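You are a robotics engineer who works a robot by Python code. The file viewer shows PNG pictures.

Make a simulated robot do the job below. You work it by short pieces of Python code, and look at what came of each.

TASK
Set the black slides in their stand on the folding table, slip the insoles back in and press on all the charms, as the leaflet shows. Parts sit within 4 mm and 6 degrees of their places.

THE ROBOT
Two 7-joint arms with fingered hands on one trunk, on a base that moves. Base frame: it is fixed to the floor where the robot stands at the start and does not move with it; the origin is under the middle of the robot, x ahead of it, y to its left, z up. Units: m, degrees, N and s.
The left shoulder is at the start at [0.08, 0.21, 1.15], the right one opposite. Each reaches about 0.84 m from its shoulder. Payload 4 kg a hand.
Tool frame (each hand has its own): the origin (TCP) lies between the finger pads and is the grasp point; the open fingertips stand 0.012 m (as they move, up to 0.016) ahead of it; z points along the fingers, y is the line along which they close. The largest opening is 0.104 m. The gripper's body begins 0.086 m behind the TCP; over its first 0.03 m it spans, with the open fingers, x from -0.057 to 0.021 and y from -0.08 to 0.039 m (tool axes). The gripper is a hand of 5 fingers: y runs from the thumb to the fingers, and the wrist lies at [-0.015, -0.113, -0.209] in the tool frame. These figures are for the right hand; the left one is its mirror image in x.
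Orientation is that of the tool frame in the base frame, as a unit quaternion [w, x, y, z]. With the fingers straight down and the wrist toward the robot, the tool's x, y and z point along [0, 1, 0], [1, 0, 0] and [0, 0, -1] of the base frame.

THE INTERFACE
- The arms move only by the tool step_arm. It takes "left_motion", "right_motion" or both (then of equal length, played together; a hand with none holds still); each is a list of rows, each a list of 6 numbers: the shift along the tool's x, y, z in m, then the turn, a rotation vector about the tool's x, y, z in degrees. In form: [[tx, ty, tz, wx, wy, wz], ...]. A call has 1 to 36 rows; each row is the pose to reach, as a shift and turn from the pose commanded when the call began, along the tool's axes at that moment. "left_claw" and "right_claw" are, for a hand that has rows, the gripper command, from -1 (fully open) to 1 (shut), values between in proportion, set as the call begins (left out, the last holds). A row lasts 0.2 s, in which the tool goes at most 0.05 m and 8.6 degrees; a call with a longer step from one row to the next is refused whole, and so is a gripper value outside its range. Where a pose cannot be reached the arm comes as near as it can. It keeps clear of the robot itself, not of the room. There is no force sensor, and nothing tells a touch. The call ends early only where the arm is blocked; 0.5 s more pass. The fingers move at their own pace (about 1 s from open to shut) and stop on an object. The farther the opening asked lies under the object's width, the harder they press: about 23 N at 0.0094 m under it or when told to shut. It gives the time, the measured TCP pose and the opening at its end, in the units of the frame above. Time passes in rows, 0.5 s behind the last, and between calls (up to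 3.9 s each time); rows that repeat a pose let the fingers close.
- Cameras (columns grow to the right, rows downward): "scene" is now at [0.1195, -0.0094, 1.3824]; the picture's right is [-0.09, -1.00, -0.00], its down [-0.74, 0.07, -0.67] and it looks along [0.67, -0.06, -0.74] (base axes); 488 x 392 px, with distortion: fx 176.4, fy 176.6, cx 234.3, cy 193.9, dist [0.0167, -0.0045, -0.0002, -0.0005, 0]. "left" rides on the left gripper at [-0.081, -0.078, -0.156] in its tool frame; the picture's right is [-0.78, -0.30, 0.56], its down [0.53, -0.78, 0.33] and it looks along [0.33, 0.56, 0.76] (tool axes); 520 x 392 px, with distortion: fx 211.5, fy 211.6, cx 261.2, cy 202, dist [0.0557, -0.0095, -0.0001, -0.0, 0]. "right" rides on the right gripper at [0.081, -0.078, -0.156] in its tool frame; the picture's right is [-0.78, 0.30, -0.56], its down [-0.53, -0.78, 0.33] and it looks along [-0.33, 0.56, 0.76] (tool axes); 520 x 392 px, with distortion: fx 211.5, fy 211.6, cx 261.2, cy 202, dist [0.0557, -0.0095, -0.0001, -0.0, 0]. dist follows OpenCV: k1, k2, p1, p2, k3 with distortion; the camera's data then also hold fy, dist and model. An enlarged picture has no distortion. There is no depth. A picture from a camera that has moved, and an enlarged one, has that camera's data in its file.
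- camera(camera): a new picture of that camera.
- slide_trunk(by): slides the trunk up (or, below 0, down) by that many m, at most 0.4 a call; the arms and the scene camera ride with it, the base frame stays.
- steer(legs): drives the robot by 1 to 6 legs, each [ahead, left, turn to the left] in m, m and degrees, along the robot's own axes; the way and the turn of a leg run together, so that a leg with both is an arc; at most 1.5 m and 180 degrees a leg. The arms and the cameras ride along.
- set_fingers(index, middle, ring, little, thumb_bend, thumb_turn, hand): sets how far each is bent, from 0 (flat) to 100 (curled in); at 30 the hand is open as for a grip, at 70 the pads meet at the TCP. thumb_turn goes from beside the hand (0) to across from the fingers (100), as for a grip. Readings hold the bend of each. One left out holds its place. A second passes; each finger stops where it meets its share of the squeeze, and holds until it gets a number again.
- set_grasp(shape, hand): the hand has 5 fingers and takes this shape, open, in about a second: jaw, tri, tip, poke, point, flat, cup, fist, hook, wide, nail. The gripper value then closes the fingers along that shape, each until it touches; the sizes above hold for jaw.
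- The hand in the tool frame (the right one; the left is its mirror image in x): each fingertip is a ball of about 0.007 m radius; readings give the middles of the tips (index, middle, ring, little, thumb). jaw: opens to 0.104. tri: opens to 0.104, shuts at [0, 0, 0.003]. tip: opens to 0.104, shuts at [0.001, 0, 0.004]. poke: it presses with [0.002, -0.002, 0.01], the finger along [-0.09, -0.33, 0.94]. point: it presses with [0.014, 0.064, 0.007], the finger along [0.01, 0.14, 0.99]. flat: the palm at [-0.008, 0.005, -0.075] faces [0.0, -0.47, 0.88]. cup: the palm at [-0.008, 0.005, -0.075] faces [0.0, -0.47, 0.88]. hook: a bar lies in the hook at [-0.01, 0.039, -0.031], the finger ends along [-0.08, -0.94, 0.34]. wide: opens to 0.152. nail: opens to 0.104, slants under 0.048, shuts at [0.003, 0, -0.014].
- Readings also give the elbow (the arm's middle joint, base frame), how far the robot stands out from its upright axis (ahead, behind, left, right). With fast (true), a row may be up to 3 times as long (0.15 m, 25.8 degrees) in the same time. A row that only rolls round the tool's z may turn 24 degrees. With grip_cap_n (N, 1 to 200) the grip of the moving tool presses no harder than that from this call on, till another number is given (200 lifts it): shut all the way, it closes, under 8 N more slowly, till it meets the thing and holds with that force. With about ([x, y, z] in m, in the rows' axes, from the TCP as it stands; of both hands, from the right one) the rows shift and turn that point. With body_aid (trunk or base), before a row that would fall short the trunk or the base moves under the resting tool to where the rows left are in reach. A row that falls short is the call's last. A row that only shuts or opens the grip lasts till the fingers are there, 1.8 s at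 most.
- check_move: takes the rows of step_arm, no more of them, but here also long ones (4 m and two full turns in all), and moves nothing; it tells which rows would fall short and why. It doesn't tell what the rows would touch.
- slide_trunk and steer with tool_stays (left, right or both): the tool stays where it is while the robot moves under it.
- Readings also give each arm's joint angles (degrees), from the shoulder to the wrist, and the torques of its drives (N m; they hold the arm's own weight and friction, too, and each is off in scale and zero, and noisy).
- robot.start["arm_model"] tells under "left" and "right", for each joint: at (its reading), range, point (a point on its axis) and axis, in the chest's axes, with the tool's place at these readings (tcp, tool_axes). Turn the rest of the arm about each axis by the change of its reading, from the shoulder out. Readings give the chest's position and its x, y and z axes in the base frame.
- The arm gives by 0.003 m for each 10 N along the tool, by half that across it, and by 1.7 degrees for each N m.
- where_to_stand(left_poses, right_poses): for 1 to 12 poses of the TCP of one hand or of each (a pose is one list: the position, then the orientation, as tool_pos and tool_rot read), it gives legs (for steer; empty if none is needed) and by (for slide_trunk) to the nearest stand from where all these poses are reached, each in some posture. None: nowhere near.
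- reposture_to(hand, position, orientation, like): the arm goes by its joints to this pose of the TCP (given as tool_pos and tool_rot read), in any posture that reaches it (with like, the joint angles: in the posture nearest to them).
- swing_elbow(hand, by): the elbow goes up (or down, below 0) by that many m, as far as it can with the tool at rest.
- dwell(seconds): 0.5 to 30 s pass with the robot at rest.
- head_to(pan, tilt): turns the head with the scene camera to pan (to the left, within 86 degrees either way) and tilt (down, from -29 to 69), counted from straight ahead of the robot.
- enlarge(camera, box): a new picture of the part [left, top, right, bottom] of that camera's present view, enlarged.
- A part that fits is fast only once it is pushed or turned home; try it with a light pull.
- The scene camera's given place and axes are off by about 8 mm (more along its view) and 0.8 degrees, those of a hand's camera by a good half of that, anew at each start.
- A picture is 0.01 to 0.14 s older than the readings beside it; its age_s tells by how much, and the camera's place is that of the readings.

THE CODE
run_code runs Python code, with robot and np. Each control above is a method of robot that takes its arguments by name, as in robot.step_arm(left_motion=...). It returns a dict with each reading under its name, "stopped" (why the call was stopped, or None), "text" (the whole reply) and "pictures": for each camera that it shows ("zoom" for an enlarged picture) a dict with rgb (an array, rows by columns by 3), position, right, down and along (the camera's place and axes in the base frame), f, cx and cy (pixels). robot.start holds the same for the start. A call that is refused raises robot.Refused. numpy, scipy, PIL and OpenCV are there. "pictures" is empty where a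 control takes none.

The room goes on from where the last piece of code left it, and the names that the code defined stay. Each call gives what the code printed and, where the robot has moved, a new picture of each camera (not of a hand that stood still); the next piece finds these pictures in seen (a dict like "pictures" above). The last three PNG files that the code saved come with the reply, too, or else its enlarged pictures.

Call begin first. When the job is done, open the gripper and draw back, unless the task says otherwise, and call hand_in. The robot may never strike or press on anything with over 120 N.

Request:
begin()

```text
The code runs in /workdir/runs/start0.
clock: 0.0
left_tool_pos: [0.4739, 0.1268, 1.0872]
left_tool_rot: [-0.001, 0.707, 0.707, 0.0]
left_opening: 0.1037
left_shape: jaw
left_bend: [30.0, 30.0, 30.0, 30.0, 30.0, 97.0]
left_fingertips: [[-0.0059, 0.0581, 0.0034], [0.0114, 0.0593, 0.0035], [0.0285, 0.0604, -0.0002], [0.0427, 0.0573, -0.0187], [-0.0008, -0.0589, 0.002]]
left_joint angles: [-46.8, 74.4, 37.5, 107.7, -56.0, -115.4, -30.7]
left_joint torques: [-0.4, 11.75, -2.4, 0.73, 0.3, 0.61, -0.02]
left_elbow: [0.2669, -0.0072, 1.0542]
right_tool_pos: [0.4638, -0.2996, 1.1055]
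right_tool_rot: [-0.002, 0.707, 0.707, -0.001]
right_opening: 0.1034
right_shape: jaw
right_bend: [30.0, 30.0, 30.0, 30.0, 30.0, 97.0]
right_fingertips: [[0.0057, 0.058, 0.0034], [-0.0111, 0.059, 0.0038], [-0.0281, 0.0593, 0.0003], [-0.0436, 0.0563, -0.0194], [0.0003, -0.0593, 0.0012]]
right_joint angles: [52.7, 77.0, -34.7, 105.3, 61.0, -115.4, 26.0]
right_joint torques: [0.01, 9.2, 4.95, -0.07, -0.37, 0.79, 0.0]
right_elbow: [0.2445, -0.4454, 1.066]
trunk travel left (down, up): [-0.525, 0.315]
robot x, y, heading: [0.0009, 0.0014, -0.2]
stands out: [0.551, 0.27, 0.3, 0.523]
chest position: [0.0032, -0.0026, 1.1497]
chest axes: [[1.0, 0.0, -0.0025], [0.0, 1.0, 0.0013], [0.0025, -0.0013, 1.0]]
head pan, tilt: [-5.0, 47.5]
at 0 s; pictures: scene, right, left
```

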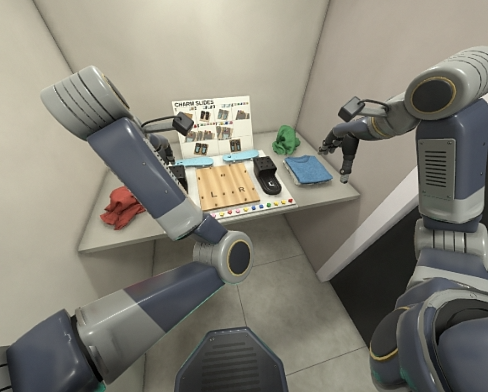

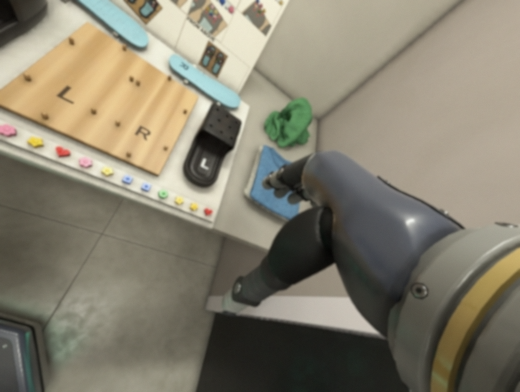

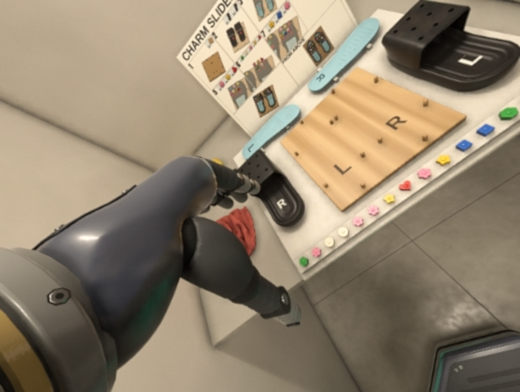

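```python
from PIL import Image
import numpy as np, json
print(robot.start.keys())
print(json.dumps({k:v for k,v in robot.start.items() if k not in ('pictures','text')}, default=str)[:6000])
for k,p in robot.start['pictures'].items():
    print(k,{a:(b if a!='rgb' else b.shape) for a,b in p.items()})
r=robot.enlarge(camera='scene',box=[165,90,255,160])
Image.fromarray(r['pictures']['zoom']['rgb']).save('z1.png')
r=robot.enlarge(camera='left',box=[170,0,360,140])
Image.fromarray(r['pictures']['zoom']['rgb']).save('z2.png')
print(r['text'])
```

```text
dict_keys(['stopped', 'text', 'clock', 'left_tool_pos', 'left_tool_rot', 'left_opening', 'left_shape', 'left_bend', 'left_fingertips', 'left_joint angles', 'left_joint torques', 'left_elbow', 'right_tool_pos', 'right_tool_rot', 'right_opening', 'right_shape', 'right_bend', 'right_fingertips', 'right_joint angles', 'right_joint torques', 'right_elbow', 'trunk travel left (down, up)', 'robot x, y, heading', 'stands out', 'chest position', 'chest axes', 'head pan, tilt', 'pictures', 'arm_model'])
{"stopped": null, "clock": 0.0, "left_tool_pos": [0.4739, 0.1268, 1.0872], "left_tool_rot": [-0.001, 0.707, 0.707, 0.0], "left_opening": 0.1037, "left_shape": "jaw", "left_bend": [30.0, 30.0, 30.0, 30.0, 30.0, 97.0], "left_fingertips": [[-0.0059, 0.0581, 0.0034], [0.0114, 0.0593, 0.0035], [0.0285, 0.0604, -0.0002], [0.0427, 0.0573, -0.0187], [-0.0008, -0.0589, 0.002]], "left_joint angles": [-46.8, 74.4, 37.5, 107.7, -56.0, -115.4, -30.7], "left_joint torques": [-0.4, 11.75, -2.4, 0.73, 0.3, 0.61, -0.02], "left_elbow": [0.2669, -0.0072, 1.0542], "right_tool_pos": [0.4638, -0.2996, 1.1055], "right_tool_rot": [-0.002, 0.707, 0.707, -0.001], "right_opening": 0.1034, "right_shape": "jaw", "right_bend": [30.0, 30.0, 30.0, 30.0, 30.0, 97.0],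 "right_fingertips": [[0.0057, 0.058, 0.0034], [-0.0111, 0.059, 0.0038], [-0.0281, 0.0593, 0.0003], [-0.0436, 0.0563, -0.0194], [0.0003, -0.0593, 0.0012]], "right_joint angles": [52.7, 77.0, -34.7, 105.3, 61.0, -115.4, 26.0], "right_joint torques": [0.01, 9.2, 4.95, -0.07, -0.37, 0.79, 0.0], "right_elbow": [0.2445, -0.4454, 1.066], "trunk travel left (down, up)": [-0.525, 0.315], "robot x, y, heading": [0.0009, 0.0014, -0.2], "stands out": [0.551, 0.27, 0.3, 0.523], "chest position": [0.0032, -0.0026, 1.1497], "chest axes": [[1.0, 0.0, -0.0025], [0.0, 1.0, 0.0013], [0.0025, -0.0013, 1.0]], "head pan, tilt": [-5.0, 47.5], "arm_model": {"left": {"at": [-46.83, 74.38, 37.45, 107.73, -55.95, -115.39, -30.71], "range": [[-107.0, 107.0], [-66.0, 124.0], [-147.0, 147.0], [2.0, 147.0], [-164.0, 164.0], [-115.0, 115.0], [-172.0, 172.0]], "point": [[0.0769, 0.2116, 0.07], [0.0771, 0.2115, 0.0], [0.1364, 0.1482, -0.024], [0.2632, -0.0045, -0.0953], [0.2815, 0.0517, -0.0171], [0.3548, 0.1461, 0.1483], [0.3971, 0.146, 0.0925]], "axis": [[-0.0025, 0.0013, 1.0], [-0.7293, -0.6842, -0.001], [-0.6596, 0.7027, 0.2667], [-0.4684, -0.6618, 0.5853], [-0.359, -0.4627, -0.8106], [0.4067, -0.8592, 0.3104], [-0.605, 0.0013, 0.7962]], "slides": [false, false, false, false, false, false, false], "tcp": [0.469, 0.1307, -0.0605], "tool_axes": [[0.0, 1.0, -0.0017], [1.0, 0.0, 0.004], [0.004, -0.0017, -1.0]]}, "right": {"at": [52.69, 76.99, -34.74, 105.32, 60.98, -115.39, 26.0], "range": [[-107.0, 107.0], [-66.0, 124.0], [-147.0, 147.0], [2.0, 147.0], [-164.0, 164.0], [-115.0, 115.0], [-172.0, 172.0]], "point": [[0.0769, -0.2084, 0.0706], [0.0771, -0.2085, 0.0006], [0.1303, -0.2783, -0.0195], [0.2432, -0.4451, -0.0823], [0.2659, -0.3931, -0.0023], [0.3449, -0.3121, 0.1674], [0.3873, -0.3122, 0.1117]],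 "axis": [[0.0025, -0.0013, -1.0], [-0.7953, -0.6062, -0.0012], [0.5912, -0.7752, -0.2227], [-0.5772, -0.5994, 0.5545], [0.3872, 0.397, 0.8322], [0.3487, -0.8986, 0.2664], [0.605, -0.0013, -0.7962]], "slides": [false, false, false, false, false, false, false], "tcp": [0.4593, -0.2974, -0.0413], "tool_axes": [[0.0004, 1.0, -0.0013], [1.0, -0.0004, 0.004], [0.004, -0.0013, -1.0]]}}}
scene {'position': array([ 0.1195, -0.0094,  1.3824]), 'right': array([-0.0878, -0.9961, -0.0011]), 'down': array([-0.736 ,  0.0656, -0.6738]), 'along': array([ 0.6712, -0.0584, -0.7389]), 'f': 176.4, 'cx': 234.3, 'cy': 193.9, 'fy': 176.6, 'dist': array([ 0.0167, -0.0045, -0.0002, -0.0005,  0.    ]), 'model': 'radial', 'age_s': 0.024, 'rgb': (392, 488, 3)}
right {'position': array([ 0.3872, -0.2189,  1.2603]), 'right': array([ 0.2967, -0.7777,  0.5542]), 'down': array([-0.7773, -0.5338, -0.3329]), 'along': array([ 0.5547, -0.332 , -0.7629]), 'f': 211.5, 'cx': 261.2, 'cy': 202.0, 'fy': 211.6, 'dist': array([ 0.0557, -0.0095, -0.0001, -0.    ,  0.    ]), 'model': 'radial', 'age_s': 0.028, 'rgb': (392, 520, 3)}
left {'position': array([0.3973, 0.0455, 1.242 ]), 'right': array([-0.2967, -0.7751, -0.5579]), 'down': array([-0.7768,  0.5356, -0.3312]), 'along': array([ 0.5555,  0.3351, -0.761 ]), 'f': 211.5, 'cx': 261.2, 'cy': 202.0, 'fy': 211.6, 'dist': array([ 0.0557, -0.0095, -0.0001, -0.    ,  0.    ]), 'model': 'radial', 'age_s': 0.035, 'rgb': (392, 520, 3)}
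2.78 times; it has an f, cx and cy of its own
at 0 s; pictures: z1.png, z2.png
```

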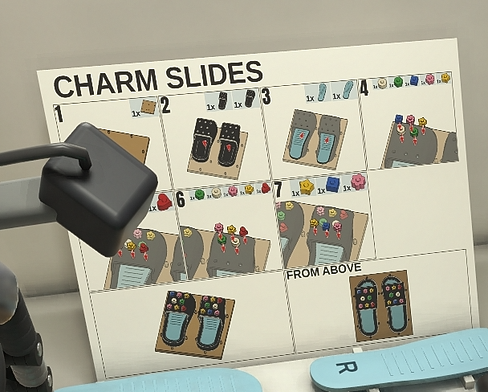

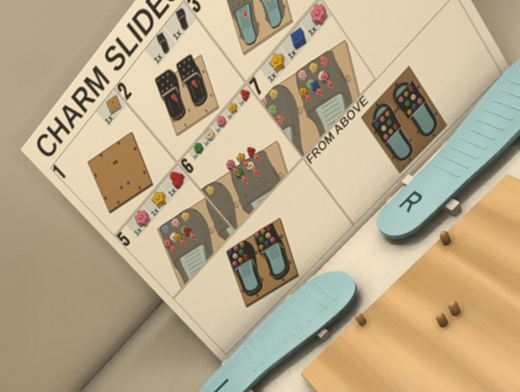

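```python
def Z(cam,box,name=None):
    r=robot.enlarge(camera=cam,box=[int(b) for b in box])
    p=r['pictures']['zoom']
    if name: Image.fromarray(p['rgb']).save(name)
    return p
p=Z('scene',[160,125,310,230],'z1.png')
print({a:(b if a!='rgb' else b.shape) for a,b in p.items()})
Z('left',[230,0,520,290],'z2.png')
Z('right',[0,0,260,240],'z3.png')
```

```text
{'position': array([ 0.1195, -0.0094,  1.3824]), 'right': array([-0.0878, -0.9961, -0.0011]), 'down': array([-0.736 ,  0.0656, -0.6738]), 'along': array([ 0.6712, -0.0584, -0.7389]), 'f': 575.6, 'cx': 241.4, 'cy': 249.0, 'age_s': 0.024, 'rgb': (392, 488, 3)}
at 0 s; pictures: z1.png, z2.png, z3.png
```

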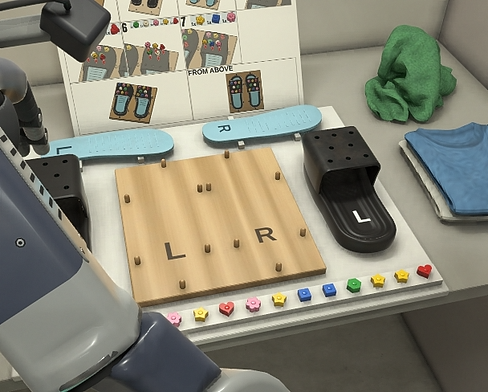

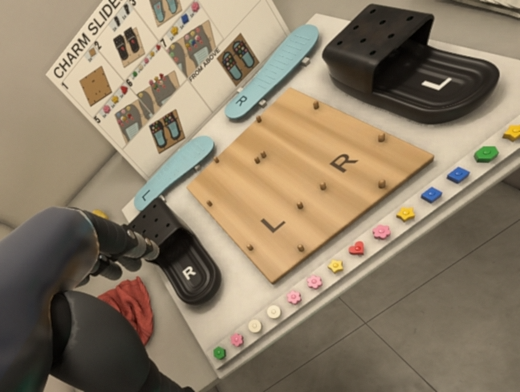

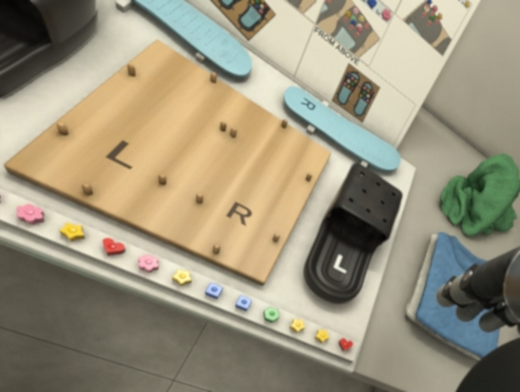

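```python
import cv2
from scipy.spatial.transform import Rotation as Rot, Slerp
def q2R(q): return Rot.from_quat([q[1],q[2],q[3],q[0]]).as_matrix()
def R2q(R):
    q=Rot.from_matrix(R).as_quat(); return [float(q[3]),float(q[0]),float(q[1]),float(q[2])]
def Kof(p): return np.array([[p['f'],0,p['cx']],[0,p.get('fy',p['f']),p['cy']],[0,0,1.]])
def Dof(p): return np.array(p.get('dist',np.zeros(5)),float)
def Rc(p):
    M=np.array([p['right'],p['down'],p['along']],float).T
    U,_,Vt=np.linalg.svd(M); return U@Vt
def ray(p,u,v):
    x=cv2.undistortPoints(np.array([[[u,v]]],float),Kof(p),Dof(p))[0,0]
    d=Rc(p)@np.array([x[0],x[1],1.]); return np.array(p['position'],float),d/np.linalg.norm(d)
def onz(p,u,v,z):
    o,d=ray(p,u,v); return o+d*(z-o[2])/d[2]
def proj(p,X):
    X=np.atleast_2d(np.array(X,float)); Xc=(X-p['position'])@Rc(p)
    uv,_=cv2.projectPoints(Xc,np.zeros(3),np.zeros(3),Kof(p),Dof(p)); return uv[:,0,:]
def tri(obs):
    A=np.zeros((3,3));b=np.zeros(3);rs=[]
    for p,u,v in obs:
        o,d=ray(p,u,v); M=np.eye(3)-np.outer(d,d);A+=M;b+=M@o;rs.append((o,M))
    X=np.linalg.solve(A,b)
    return X,[round(float(np.linalg.norm(M@(X-o)))*1000,1) for o,M in rs]
np.set_printoptions(precision=4,suppress=True,linewidth=160)
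ps=Z('scene',[160,125,310,230]); pl=Z('left',[230,0,520,290]); pr=Z('right',[0,0,260,240])
print(pl['rgb'].shape)
print('board near right',tri([(ps,326,270),(pl,434,157),(pr,265,281)]))
print('board near left',tri([(ps,133,302),(pl,273,281),(pr,6,166)]))
print('board far right',tri([(ps,273,148),(pl,293,88),(pr,330,153)]))
print('board far left',tri([(ps,115,168),(pl,188,187),(pr,158,41)]))
print('heart',tri([(ps,226,308),(pl,358,247),(pr,113,246)]))
ims=[]
for pan,tilt in [(60,30),(0,20),(-60,30)]:
    robot.head_to(pan=pan,tilt=tilt)
    ims.append(robot.camera(camera='scene')['pictures']['scene']['rgb'])
Image.fromarray(np.hstack(ims)).save('z1.png')
r=robot.head_to(pan=-3,tilt=47)
print(r['text'])
```

```text
(392, 520, 3)
board near right (array([ 0.6169, -0.1712,  0.8003]), [13.5, 8.5, 10.0])
board near left (array([0.5809, 0.0821, 0.7981]), [10.6, 10.3, 5.3])
board far right (array([ 0.866 , -0.1293,  0.817 ]), [14.1, 6.7, 9.0])
board far left (array([0.8462, 0.1211, 0.8047]), [11.2, 8.8, 5.6])
heart (array([ 0.5589, -0.0341,  0.8049]), [11.6, 9.7, 6.7])
clock: 6.8
left_tool_pos: [0.4738, 0.127, 1.0872]
left_tool_rot: [-0.001, 0.707, 0.707, 0.0]
left_opening: 0.1037
left_shape: jaw
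left_bend: [30.0, 30.0, 30.0, 30.0, 30.0, 97.0]
left_fingertips: [[-0.0059, 0.0581, 0.0034], [0.0114, 0.0593, 0.0035], [0.0285, 0.0604, -0.0002], [0.0427, 0.0573, -0.0187], [-0.0008, -0.0589, 0.002]]
left_joint angles: [-46.8, 74.4, 37.4, 107.7, -56.0, -115.4, -30.8]
left_joint torques: [-0.34, 11.78, -2.33, 0.68, 0.3, 0.63, -0.03]
left_elbow: [0.2669, -0.0072, 1.0542]
right_tool_pos: [0.4641, -0.2996, 1.1057]
right_tool_rot: [-0.002, 0.707, 0.707, -0.001]
right_opening: 0.1034
right_shape: jaw
right_bend: [30.0, 30.0, 30.0, 30.0, 30.0, 97.0]
right_fingertips: [[0.0057, 0.058, 0.0034], [-0.0111, 0.059, 0.0038], [-0.0281, 0.0593, 0.0003], [-0.0436, 0.0563, -0.0194], [0.0003, -0.0593, 0.0012]]
right_joint angles: [52.7, 77.0, -34.7, 105.2, 61.0, -115.4, 26.0]
right_joint torques: [-0.2, 9.54, 5.05, -0.21, -0.36, 0.77, -0.02]
right_elbow: [0.2452, -0.4472, 1.0661]
trunk travel left (down, up): [-0.525, 0.315]
robot x, y, heading: [0.0009, 0.0014, -0.2]
stands out: [0.551, 0.27, 0.3, 0.523]
chest position: [0.0032, -0.0026, 1.1497]
chest axes: [[1.0, 0.0, -0.0025], [0.0, 1.0, 0.0013], [0.0025, -0.0013, 1.0]]
head pan, tilt: [-3.0, 47.1]
at 7 s; pictures: scene, z1.png
```

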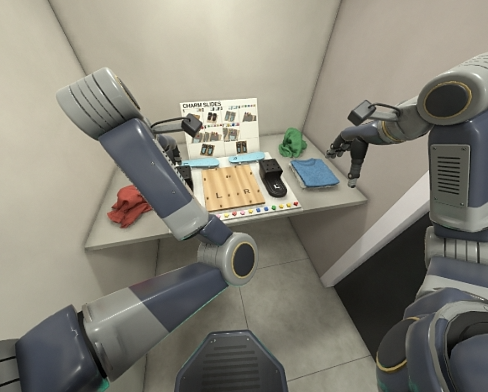

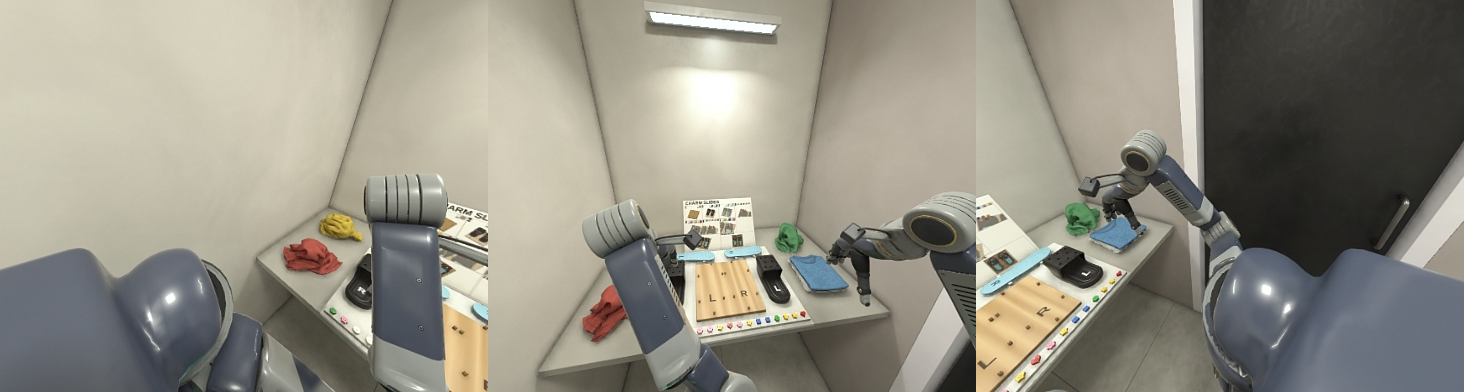

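```python
AM=robot.start['arm_model']
def fk_chest(hand,q,full=False):
    m=AM[hand]; T=np.eye(4); pts=[]
    for i in range(7):
        a=np.array(m['axis'][i]);a/=np.linalg.norm(a);p=np.array(m['point'][i])
        pts.append((T@np.r_[p,1])[:3])
        R=Rot.from_rotvec(a*np.radians(q[i]-m['at'][i])).as_matrix()
        Ti=np.eye(4);Ti[:3,:3]=R;Ti[:3,3]=p-R@p
        T=T@Ti
    T0=np.eye(4);T0[:3,:3]=np.array(m['tool_axes']).T;T0[:3,3]=m['tcp']
    return (T@T0,pts) if full else T@T0
S={'last':r}
CMD={}
def upd(r):
    if 'left_tool_pos' in r: S['last']=r
    return r
def meas(hand):
    r=S['last']; return np.array(r[hand+'_tool_pos']),q2R(r[hand+'_tool_rot'])
def sync(hand=None):
    for h in ([hand] if hand else ['left','right']): CMD[h]=meas(h)
sync()
def st(hand):
    r=S['last'];p,R=meas(hand)
    print(hand,'t',r['clock'],'pos',p,'err mm',np.round((p-CMD[hand][0])*1000,1),'rot err',np.round(Rot.from_matrix(R@CMD[hand][1].T).as_rotvec(degrees=True),1),'open',r[hand+'_opening'],'q',r[hand+'_joint angles'],'elbow',r[hand+'_elbow'],'stopped',r['stopped'])
def rows_to(p0,R0,way,step=0.03,astep=6):
    # way: list of (pos,R); returns absolute poses
    out=[];p,R=p0,R0
    for p1,R1 in way:
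        p1=np.array(p1,float); rv=Rot.from_matrix(R.T@R1).as_rotvec()
        n=max(1,int(np.ceil(max(np.linalg.norm(p1-p)/step,np.degrees(np.linalg.norm(rv))/astep)-1e-9)))
        for k in range(1,n+1):
            out.append((p+(p1-p)*k/n,R@Rot.from_rotvec(rv*k/n).as_matrix()))
        p,R=p1,R1
    return out
def rel(p0,R0,poses):
    return [[float(x) for x in np.r_[R0.T@(p-p0),Rot.from_matrix(R0.T@R).as_rotvec(degrees=True)]] for p,R in poses]
def path(hand,way,step=0.03,astep=6,claw=None,hold=0,quiet=False,**kw):
    poses=rows_to(*CMD[hand],way,step,astep); poses+= [poses[-1]]*hold
    r=None
    while poses:
        ch,poses=poses[:36],poses[36:]
        a={hand+'_motion':rel(*CMD[hand],ch)}
        if claw is not None: a[hand+'_claw']=float(claw)
        r=upd(robot.step_arm(**a,**kw))
        CMD[hand]=ch[-1]
        if r['stopped']:
            print('STOPPED',r['stopped']); st(hand); sync(hand); return r
    if not quiet: st(hand)
    return r
def mv(hand,pos=None,R=None,**kw):
    return path(hand,[(CMD[hand][0] if pos is None else pos,CMD[hand][1] if R is None else R)],**kw)
def chk(hand,way,step=0.05,astep=8):
    poses=rows_to(*CMD[hand],way,step,astep)
    if len(poses)>36: poses=[poses[int(i)] for i in np.linspace(0,len(poses)-1,36)]
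    r=robot.check_move(**{hand+'_motion':rel(*CMD[hand],poses)}); print(r['text']); return r
RD=np.array([[0,1,0],[1,0,0],[0,0,-1.]]).T
def Rz(a): return Rot.from_euler('z',a,degrees=True).as_matrix()
def Ry(a): return Rot.from_euler('y',a,degrees=True).as_matrix()
def Rx(a): return Rot.from_euler('x',a,degrees=True).as_matrix()
print(fk_chest('left',[0,0,0,2,0,0,0],True))
print(fk_chest('right',[0,0,0,2,0,0,0],True))
a=Z('scene',[205,95,262,141],'z1.png')
a=Z('scene',[178,118,235,164],'z2.png')
```

```text
(array([[ 0.0001,  0.8206, -0.5716,  0.0625],
       [ 1.    , -0.0008, -0.0011,  0.1954],
       [-0.0013, -0.5716, -0.8206, -0.8356],
       [ 0.    ,  0.    ,  0.    ,  1.    ]]), [array([0.0769, 0.2116, 0.07  ]), array([ 0.0771,  0.2115, -0.    ]), array([ 0.0773,  0.2113, -0.09  ]), array([ 0.0579,  0.2111, -0.3   ]), array([ 0.0815,  0.211 , -0.3951]), array([ 0.0891,  0.2107, -0.5991]), array([ 0.0916,  0.2106, -0.669 ])])
(array([[ 0.    ,  0.8205, -0.5717,  0.0626],
       [ 1.    , -0.0008, -0.0011, -0.1947],
       [-0.0014, -0.5717, -0.8205, -0.8351],
       [ 0.    ,  0.    ,  0.    ,  1.    ]]), [array([ 0.0769, -0.2084,  0.0706]), array([ 0.0771, -0.2085,  0.0006]), array([ 0.0773, -0.2086, -0.0894]), array([ 0.0578, -0.2089, -0.2995]), array([ 0.0814, -0.2091, -0.3947]), array([ 0.089 , -0.2094, -0.5985]), array([ 0.0916, -0.2095, -0.6685])])
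at 7 s; pictures: z1.png, z2.png
```

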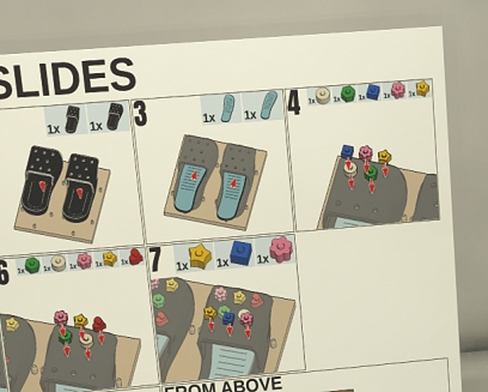

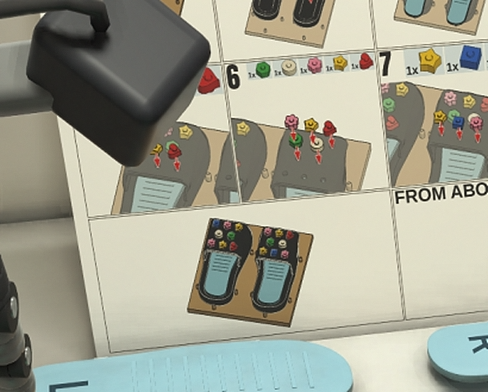

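```python
p=seen['scene']
for n,uv in dict(tabR=(367,200),tabL=(85,247),farR=(303,133),farL=(113,171),trayR=(301,209),leafL=(187,160),leafR=(259,150)).items(): print(n,onz(p,*uv,0.79))
for n,uv in dict(baseL=(215,332),baseR=(248,330)).items(): print(n,onz(p,*uv,0.25),onz(p,*uv,0.3))
print(onz(p,328,285,0))
r=robot.where_to_stand(left_poses=[[0.9,0.1,0.83]+R2q(RD),[0.56,0.1,0.81]+R2q(RD)],right_poses=[[0.9,-0.1,0.83]+R2q(RD),[0.56,-0.1,0.81]+R2q(RD)])
print(r['text'])
```

```text
tabR [ 0.6008 -0.616   0.79  ]
tabL [0.4398 0.5092 0.79  ]
farR [ 1.1975 -0.5218  0.79  ]
farL [0.8624 0.5832 0.79  ]
trayR [ 0.5665 -0.3118  0.79  ]
leafL [0.9386 0.2151 0.79  ]
leafR [ 1.0151 -0.1992  0.79  ]
baseL [0.2241 0.087  0.25  ] [0.2195 0.0829 0.3   ]
baseR [ 0.2232 -0.0804  0.25  ] [ 0.2187 -0.0771  0.3   ]
[ 0.4722 -0.6983 -0.    ]
legs: [[0.3, 0.0, 0.0]]
by: 0.1
at 7 s; pictures: scene
```

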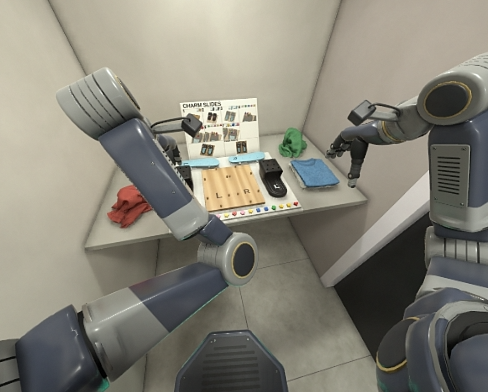

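```python
from scipy.optimize import least_squares
def chestT():
    r=S['last'];T=np.eye(4);T[:3,:3]=np.array(r['chest axes']).T;T[:3,3]=r['chest position'];return T
def ik(hand,pos,R,q0,T=None,w=0.0003):
    T=chestT() if T is None else T
    rg=np.array(AM[hand]['range']); q0=np.clip(np.array(q0,float),rg[:,0]+.1,rg[:,1]-.1)
    def f(q):
        M=T@fk_chest(hand,q)
        return np.r_[(M[:3,3]-pos),0.2*Rot.from_matrix(M[:3,:3]@R.T).as_rotvec(),w*np.radians(q-q0)]
    s=least_squares(f,q0,bounds=(rg[:,0],rg[:,1]))
    M,pts=fk_chest(hand,s.x,True)
    return np.round(s.x,1),round(float(np.linalg.norm(s.fun[:6])),4),(T@np.r_[pts[3],1])[:3]
r=upd(robot.slide_trunk(by=0.12,tool_stays='both'));sync();st('left');st('right')
print(r['stands out'],r['chest position'])
for q0 in ([0,50,0,110,0,-115,0],[20,50,-20,110,30,-110,20]):
    print(ik('left',np.array([0.47,0.17,1.05]),RD,q0))
```

```text
left t 9.2 pos [0.4752 0.1274 1.0857] err mm [0. 0. 0.] rot err [0. 0. 0.] open 0.1037 q [-55.3, 53.1, 52.1, 115.2, -41.3, -102.0, -24.9] elbow [0.1971, 0.0098, 1.0806] stopped None
right t 9.2 pos [ 0.4651 -0.2999  1.1043] err mm [0. 0. 0.] rot err [0. 0. 0.] open 0.1034 q [60.5, 55.6, -48.2, 114.3, 47.3, -103.2, 19.9] elbow [0.1829, -0.4256, 1.0902] stopped None
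[0.551, 0.27, 0.299, 0.501] [0.0031, -0.0017, 1.2698]
(array([  -3.2,   29.1,   -2.3,  117.4,   -2.3, -109.6,    4. ]), 0.0, array([0.2087, 0.2035, 0.9982]))
(array([  22.5,   33.4,  -32.8,  117.4,   11. , -108.6,   18.7]), 0.0, array([0.2158, 0.2776, 1.0103]))
at 9 s; pictures: scene
```

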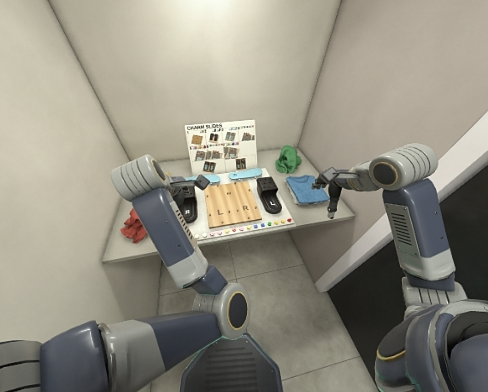

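```python
def repo(hand,pos,R,like=None):
    kw={} if like is None else {'like':[float(x) for x in like]}
    r=upd(robot.reposture_to(hand=hand,position=[float(x) for x in pos],orientation=R2q(R),**kw))
    if r['stopped']: sync(hand)
    else: CMD[hand]=(np.array(pos,float),R)
    st(hand); return r
q,e,el=ik('left',np.array([0.47,0.22,1.06]),RD,[15,33,-20,117,11,-108,12]);print(q,e,el)
repo('left',[0.47,0.22,1.06],RD,q)
q,e,el=ik('right',np.array([0.47,-0.22,1.06]),RD,[15,33,-20,117,11,-108,12]);print(q,e,el)
repo('right',[0.47,-0.22,1.06],RD,q)
print(S['last']['stands out'])
```

```text
[  20.7   32.5  -18.3  117.4   11.6 -110.6    5.9] 0.0 [0.2137 0.267  1.0067]
left t 13.0 pos [0.4695 0.2199 1.0598] err mm [-0.5 -0.1 -0.2] rot err [-0.2  0.   0.1] open 0.1037 q [19.6, 32.2, -16.6, 118.0, 11.1, -111.0, 5.2] elbow [0.2101, 0.2675, 1.0056] stopped None
[  20.7   32.6  -18.2  117.5   11.7 -110.8    5.9] 0.0 [ 0.2145 -0.2672  1.0061]
right t 15.5 pos [ 0.4703 -0.2204  1.0602] err mm [ 0.3 -0.4  0.2] rot err [ 0.1  0.1 -0.2] open 0.1034 q [20.9, 32.6, -18.5, 118.0, 11.7, -111.1, 6.2] elbow [0.2125, -0.2711, 1.0063] stopped None
[0.546, 0.27, 0.317, 0.322]
at 15 s; pictures: scene, right, left
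```

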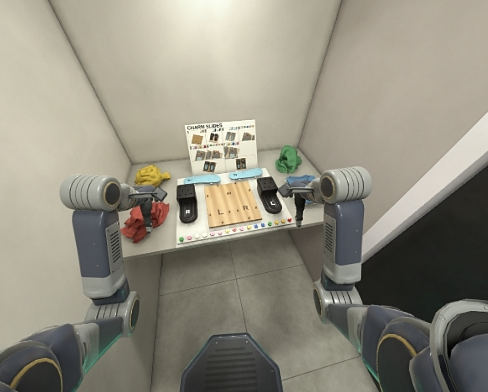

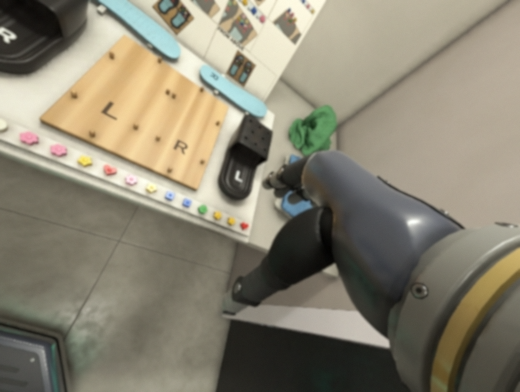

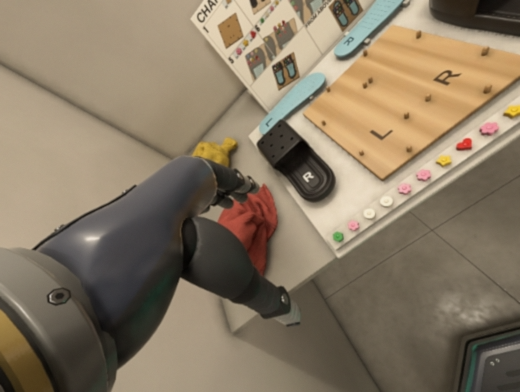

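```python
r=upd(robot.steer(legs=[[0.23,-0.09,0],[0,0,8.3]]));sync()
print(r['robot x, y, heading'],r['stopped'],r['chest position'],r['chest axes'])
r=upd(robot.head_to(pan=0,tilt=55))
p=robot.camera(camera='scene')['pictures']['scene']
```

```text
[0.2306, -0.0919, 8.5] None [0.2331, -0.0892, 1.2696] [[0.9894, 0.1453, -0.0027], [-0.1453, 0.9894, -0.0003], [0.0026, 0.0007, 1.0]]
at 20 s; pictures: scene, right, left
```

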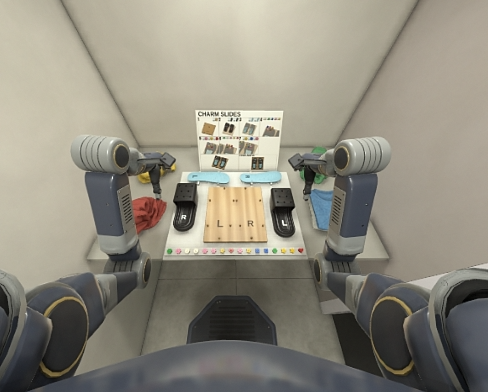

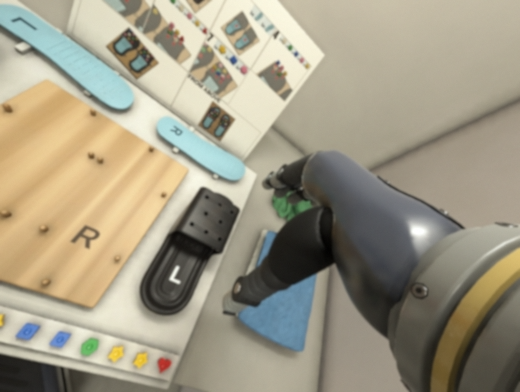

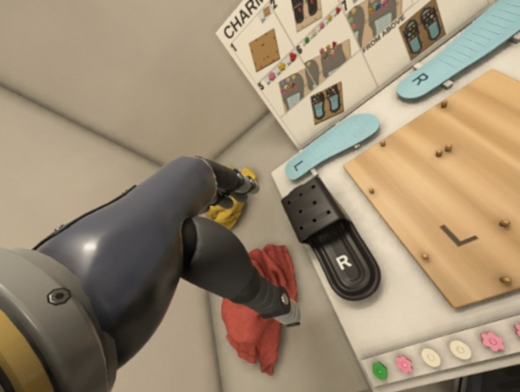

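```python
import time
WR=Rz(8.3);WO=np.array([0.2306,-0.0919,0])
def toW(p): return WR.T@(np.array(p,float)-WO)
def toB(p): return WR@np.array(p,float)+WO
def meas(hand):
    r=S['last']; return toW(r[hand+'_tool_pos']),WR.T@q2R(r[hand+'_tool_rot'])
def chestT():
    r=S['last'];T=np.eye(4);T[:3,:3]=WR.T@np.array(r['chest axes']).T;T[:3,3]=toW(r['chest position']);return T
def repo(hand,pos,R,like=None):
    kw={} if like is None else {'like':[float(x) for x in like]}
    r=upd(robot.reposture_to(hand=hand,position=[float(x) for x in toB(pos)],orientation=R2q(WR@R),**kw))
    if r['stopped']: sync(hand)
    else: CMD[hand]=(np.array(pos,float),R)
    st(hand); return r
def st(hand):
    r=S['last'];p,R=meas(hand)
    print(hand,'t',r['clock'],'pos',p,'err mm',np.round((p-CMD[hand][0])*1000,1),'rot err',np.round(Rot.from_matrix(R@CMD[hand][1].T).as_rotvec(degrees=True),1),'open',r[hand+'_opening'],'q',r[hand+'_joint angles'],'elbow',np.round(toW(r[hand+'_elbow']),2),'stopped',r['stopped'])
sync();st('left');st('right')
CAL={c:np.zeros(6) for c in ('scene','left','right')}
def W(p,cam):
    q=dict(p);q['cam']=cam
    q['pos0']=toW(p['position']);q['R0']=WR.T@Rc(p)
    return recal(q)
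def recal(q,c=None):
    c=CAL[q['cam']] if c is None else c
    q=dict(q);R=q['R0']@Rot.from_rotvec(c[3:6]).as_matrix()
    q['position']=q['pos0']+q['R0']@c[:3];q['right'],q['down'],q['along']=R.T
    return q
def C(cam): return W(robot.camera(camera=cam)['pictures'][cam],cam)
def Z(cam,box,name=None):
    r=robot.enlarge(camera=cam,box=[int(round(b)) for b in box])
    p=W(r['pictures']['zoom'],cam)
    if name: Image.fromarray(p['rgb']).save(name)
    return p
def sv(a,name): Image.fromarray(a).save(name)
t=time.time()
a=Z('scene',[190,108,290,188],'z1.png')
b=Z('scene',[160,160,315,270],'z2.png')
print(time.time()-t)
for uv in [(30,10),(450,15),(45,303),(435,308)]: print(onz(a,*uv,0.79))
```

```text
left t 19.6 pos [0.4695 0.2233 1.059 ] err mm [0. 0. 0.] rot err [0. 0. 0.] open 0.1037 q [19.6, 32.3, -16.7, 117.9, 11.1, -111.2, 5.2] elbow [0.21 0.27 1.  ] stopped None
right t 19.6 pos [ 0.4711 -0.2171  1.0602] err mm [0. 0. 0.] rot err [0. 0. 0.] open 0.1034 q [20.9, 32.6, -18.5, 118.0, 11.8, -111.1, 6.2] elbow [ 0.22 -0.26  1.01] stopped None
1.7709071636199951
[1.3348 0.2788 0.79  ]
[ 1.3221 -0.3401  0.79  ]
[0.7529 0.19   0.79  ]
[ 0.746  -0.2352  0.79  ]
at 20 s; pictures: z1.png, z2.png
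```

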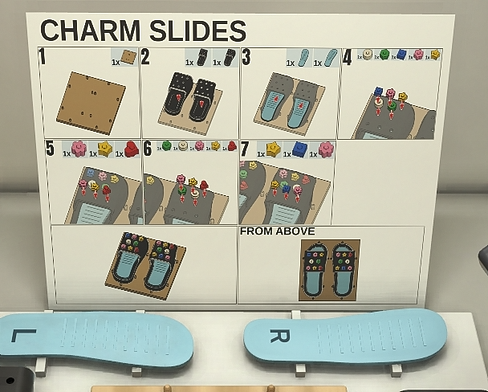

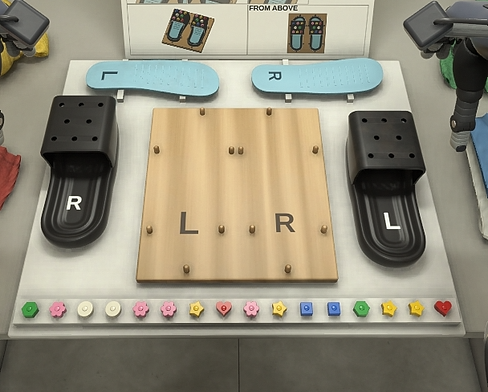

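```python
def zoomat(cam,base,X,half):
    # enlarged picture around the 3D point X, half size in px of the base picture
    u,v=proj(base,X)[0];H,Wd=base['rgb'].shape[:2]
    hw=half*Wd/H
    u=np.clip(u,hw,Wd-hw);v=np.clip(v,half,H-half)
    return Z(cam,[u-hw,v-half,u+hw,v+half])
def warp(p,o,ex,ey,w,h,res):
    nx,ny=int(round(w/res)),int(round(h/res))
    gx,gy=np.meshgrid((np.arange(nx)+.5)*res-w/2,(np.arange(ny)+.5)*res-h/2)
    X=np.array(o)+gx[...,None]*np.array(ex)+gy[...,None]*np.array(ey)
    Xc=(X-p['position'])@Rc(p);x=Xc[...,0]/Xc[...,2];y=Xc[...,1]/Xc[...,2]
    D=Dof(p);r2=x*x+y*y;k=1+D[0]*r2+D[1]*r2*r2
    u=p['f']*(x*k+2*D[2]*x*y+D[3]*(r2+2*x*x))+p['cx'];v=p.get('fy',p['f'])*(y*k+D[2]*(r2+2*y*y)+2*D[3]*x*y)+p['cy']
    H,Wd=p['rgb'].shape[:2]
    m=(u>=0)&(u<=Wd-1)&(v>=0)&(v<=H-1)&(Xc[...,2]>0)&(r2<4)
    im=cv2.remap(p['rgb'],u.astype(np.float32),v.astype(np.float32),cv2.INTER_CUBIC)
    return im,m,u,v
def tiles(cam,o,ex,ey,w,h,zoom=5,base=None):
    base=C(cam) if base is None else base
    _,m,u,v=warp(base,o,ex,ey,w,h,max(w,h)/100)
    H,Wd=base['rgb'].shape[:2];tw,th=Wd/zoom,H/zoom
    u,v=u[m],v[m];u0,u1,v0,v1=u.min(),u.max(),v.min(),v.max()
    nu=max(1,int(np.ceil((u1-u0)/(tw*.88))));nv=max(1,int(np.ceil((v1-v0)/(th*.88))))
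    out=[]
    for i in range(nu):
        for j in range(nv):
            cu=np.clip((u0+u1)/2+(i-(nu-1)/2)*tw*.88,tw/2,Wd-tw/2);cv=np.clip((v0+v1)/2+(j-(nv-1)/2)*th*.88,th/2,H-th/2)
            if not ((abs(u-cu)<tw*.46)&(abs(v-cv)<th*.46)).any(): continue
            out.append(Z(cam,[cu-tw/2,cv-th/2,cu+tw/2,cv+th/2]))
    return [base]+out
def mosaic(ps,o,ex,ey,w,h,res):
    out=None
    for p in ps:
        im,m,u,v=warp(recal(p),o,ex,ey,w,h,res)
        H,Wd=p['rgb'].shape[:2]
        d=np.minimum(np.minimum(u,Wd-1-u),np.minimum(v,H-1-v))*m*(1e-4 if 'dist' in p else 1)
        if out is None: out=np.zeros_like(im);best=np.zeros(m.shape)
        k=d>best;out[k]=im[k];best[k]=d[k]
    return out
pr=C('right');pl=C('left');ps=C('scene')
print(tri([(ps,281.5,111),(pr,325,55)]),tri([(ps,195.5,111),(pl,216,32)]))
LO=np.array([0.775,-0.022,0.905]);LEX=np.array([0,-1,0.]);LEY=np.array([-0.26,0,-0.966])
t=time.time()
TL=tiles('right',LO,LEX,LEY,0.42,0.3,zoom=5,base=pr);print(len(TL),time.time()-t)
sv(mosaic(TL,LO,LEX,LEY,0.46,0.34,0.0003),'z1.png')
```

```text
(array([ 0.8404, -0.2067,  1.0703]), [6.7, 6.7]) (array([0.8286, 0.1688, 1.0753]), [1.5, 1.5])
9 3.590132713317871
at 20 s; pictures: z1.png
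```

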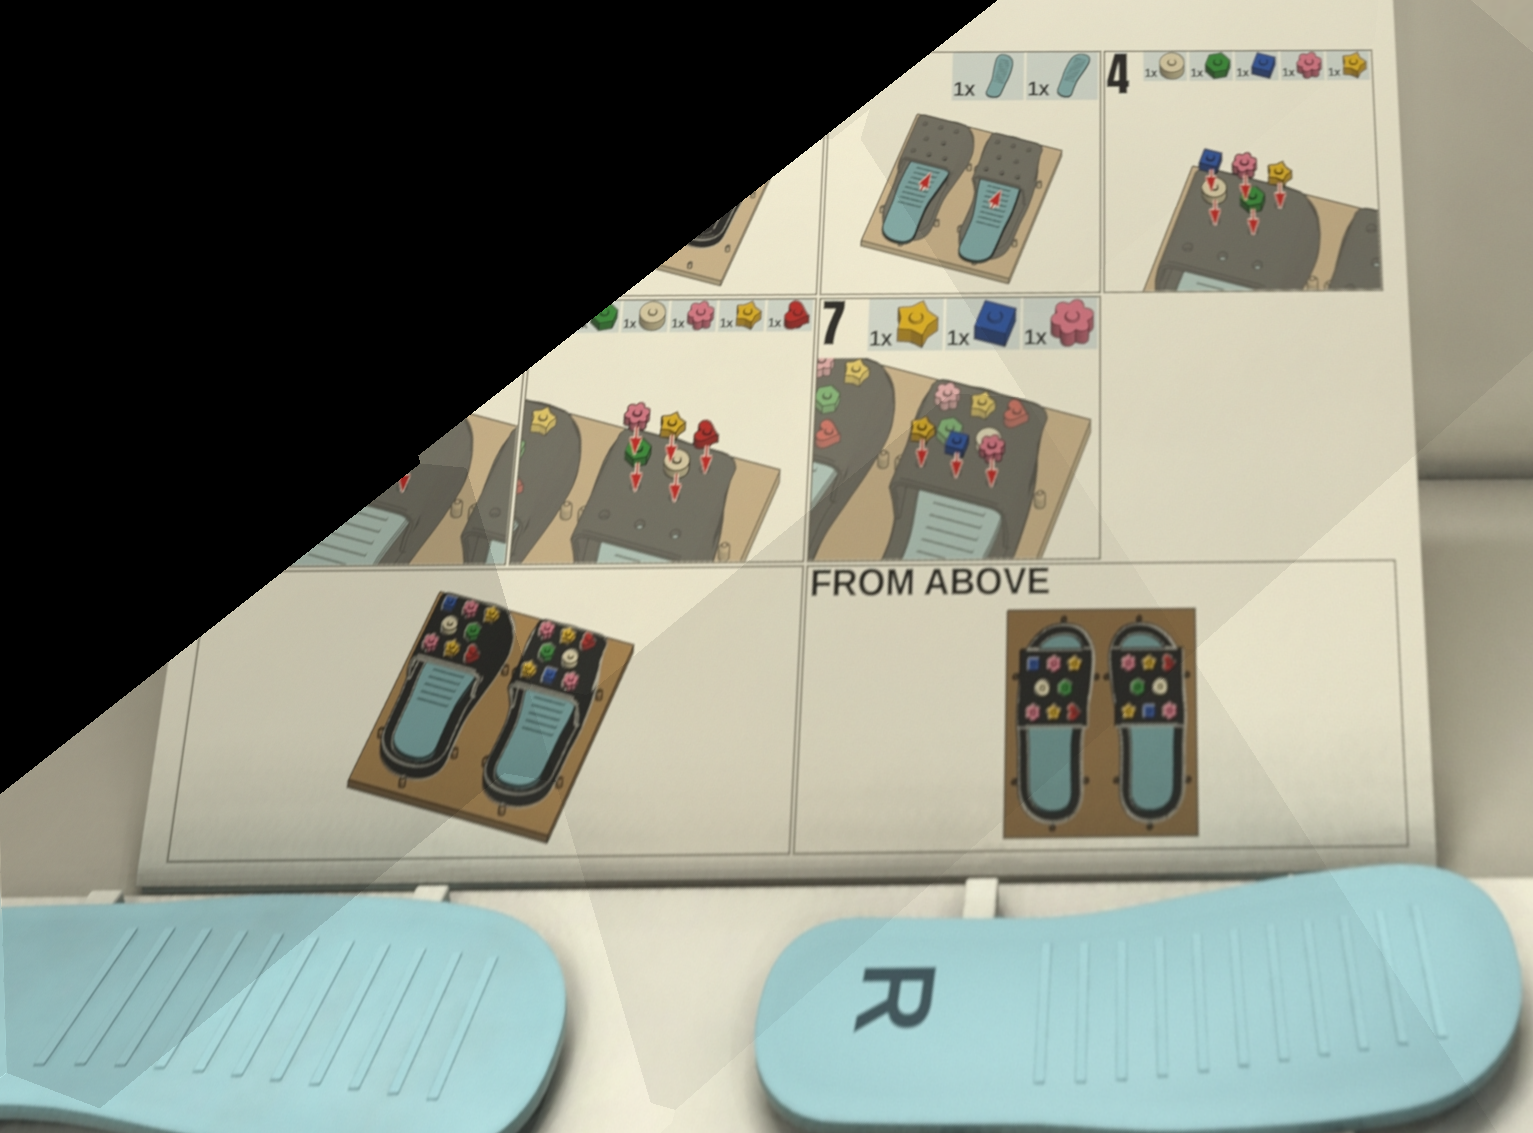

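```python
R1=Ry(-30)@RD
print(R1)
mv('right',[0.55,-0.14,1.0],R1)
mv('right',[0.65,-0.13,0.94],R1)
pr=C('right')
print(pr['position'])
o=LO+LEX*((1100-766)*.0003)+LEY*((722-566)*.0003)
T=tiles('right',o,LEX,LEY,0.08,0.09,zoom=6,base=pr);print(len(T))
sv(mosaic(T,o,LEX,LEY,0.11,0.11,0.0001),'z1.png')
```

```text
[[ 0.     0.866  0.5  ]
 [ 1.     0.     0.   ]
 [ 0.     0.5   -0.866]]
right t 21.2 pos [ 0.5486 -0.1387  1.0018] err mm [-1.4  1.3  1.8] rot err [-0.2  0.1 -0. ] open 0.1037 q [14.0, 6.8, -27.3, 111.5, -14.0, -52.5, 16.7] elbow [ 0.09 -0.22  0.97] stopped None
right t 22.4 pos [ 0.6486 -0.1305  0.9416] err mm [-1.4 -0.5  1.6] rot err [-0.1  0.  -0.1] open 0.1037 q [9.7, 21.0, -25.9, 83.5, -16.0, -39.0, 26.8] elbow [ 0.17 -0.23  0.98] stopped None
[ 0.5046 -0.0485  1.0364]
5
at 22 s; pictures: scene, right, z1.png
```

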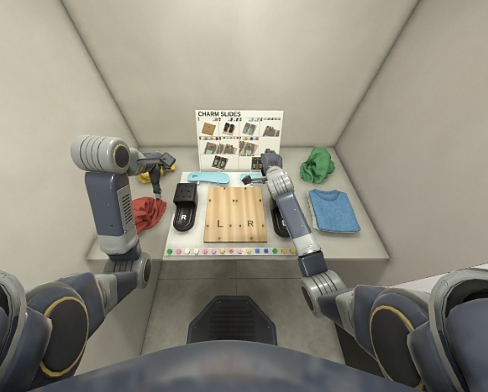

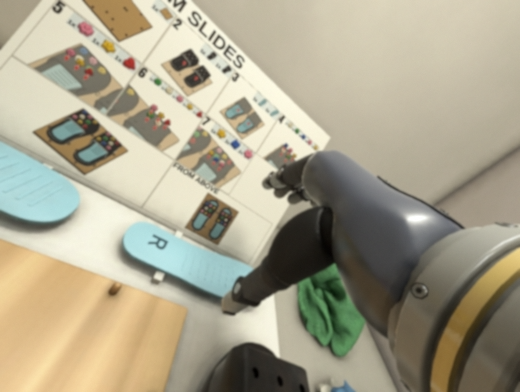

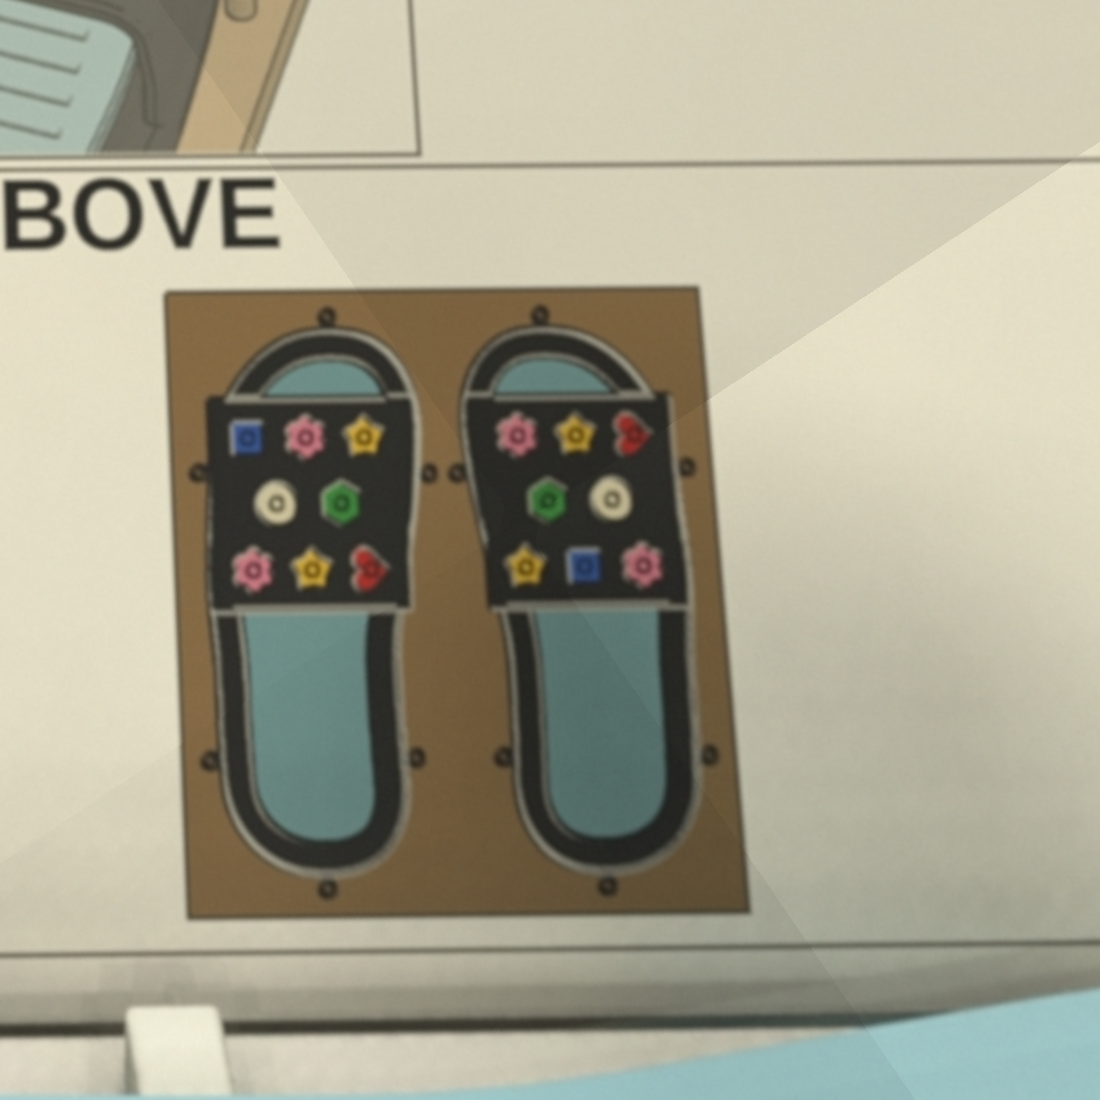

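```python
LO2=LO+LEY*(-0.035)
T=tiles('right',LO2,LEX,LEY,0.40,0.30,zoom=4.5,base=pr);print(len(T))
im=mosaic(T,LO2,LEX,LEY,0.44,0.32,0.00016)
TLEAF=T
sv(im[:1200,:1450],'z1.png');sv(im[:1200,1300:],'z2.png');sv(im[1100:,200:1500],'z3.png')
```

```text
16
at 22 s; pictures: z1.png, z2.png, z3.png
```

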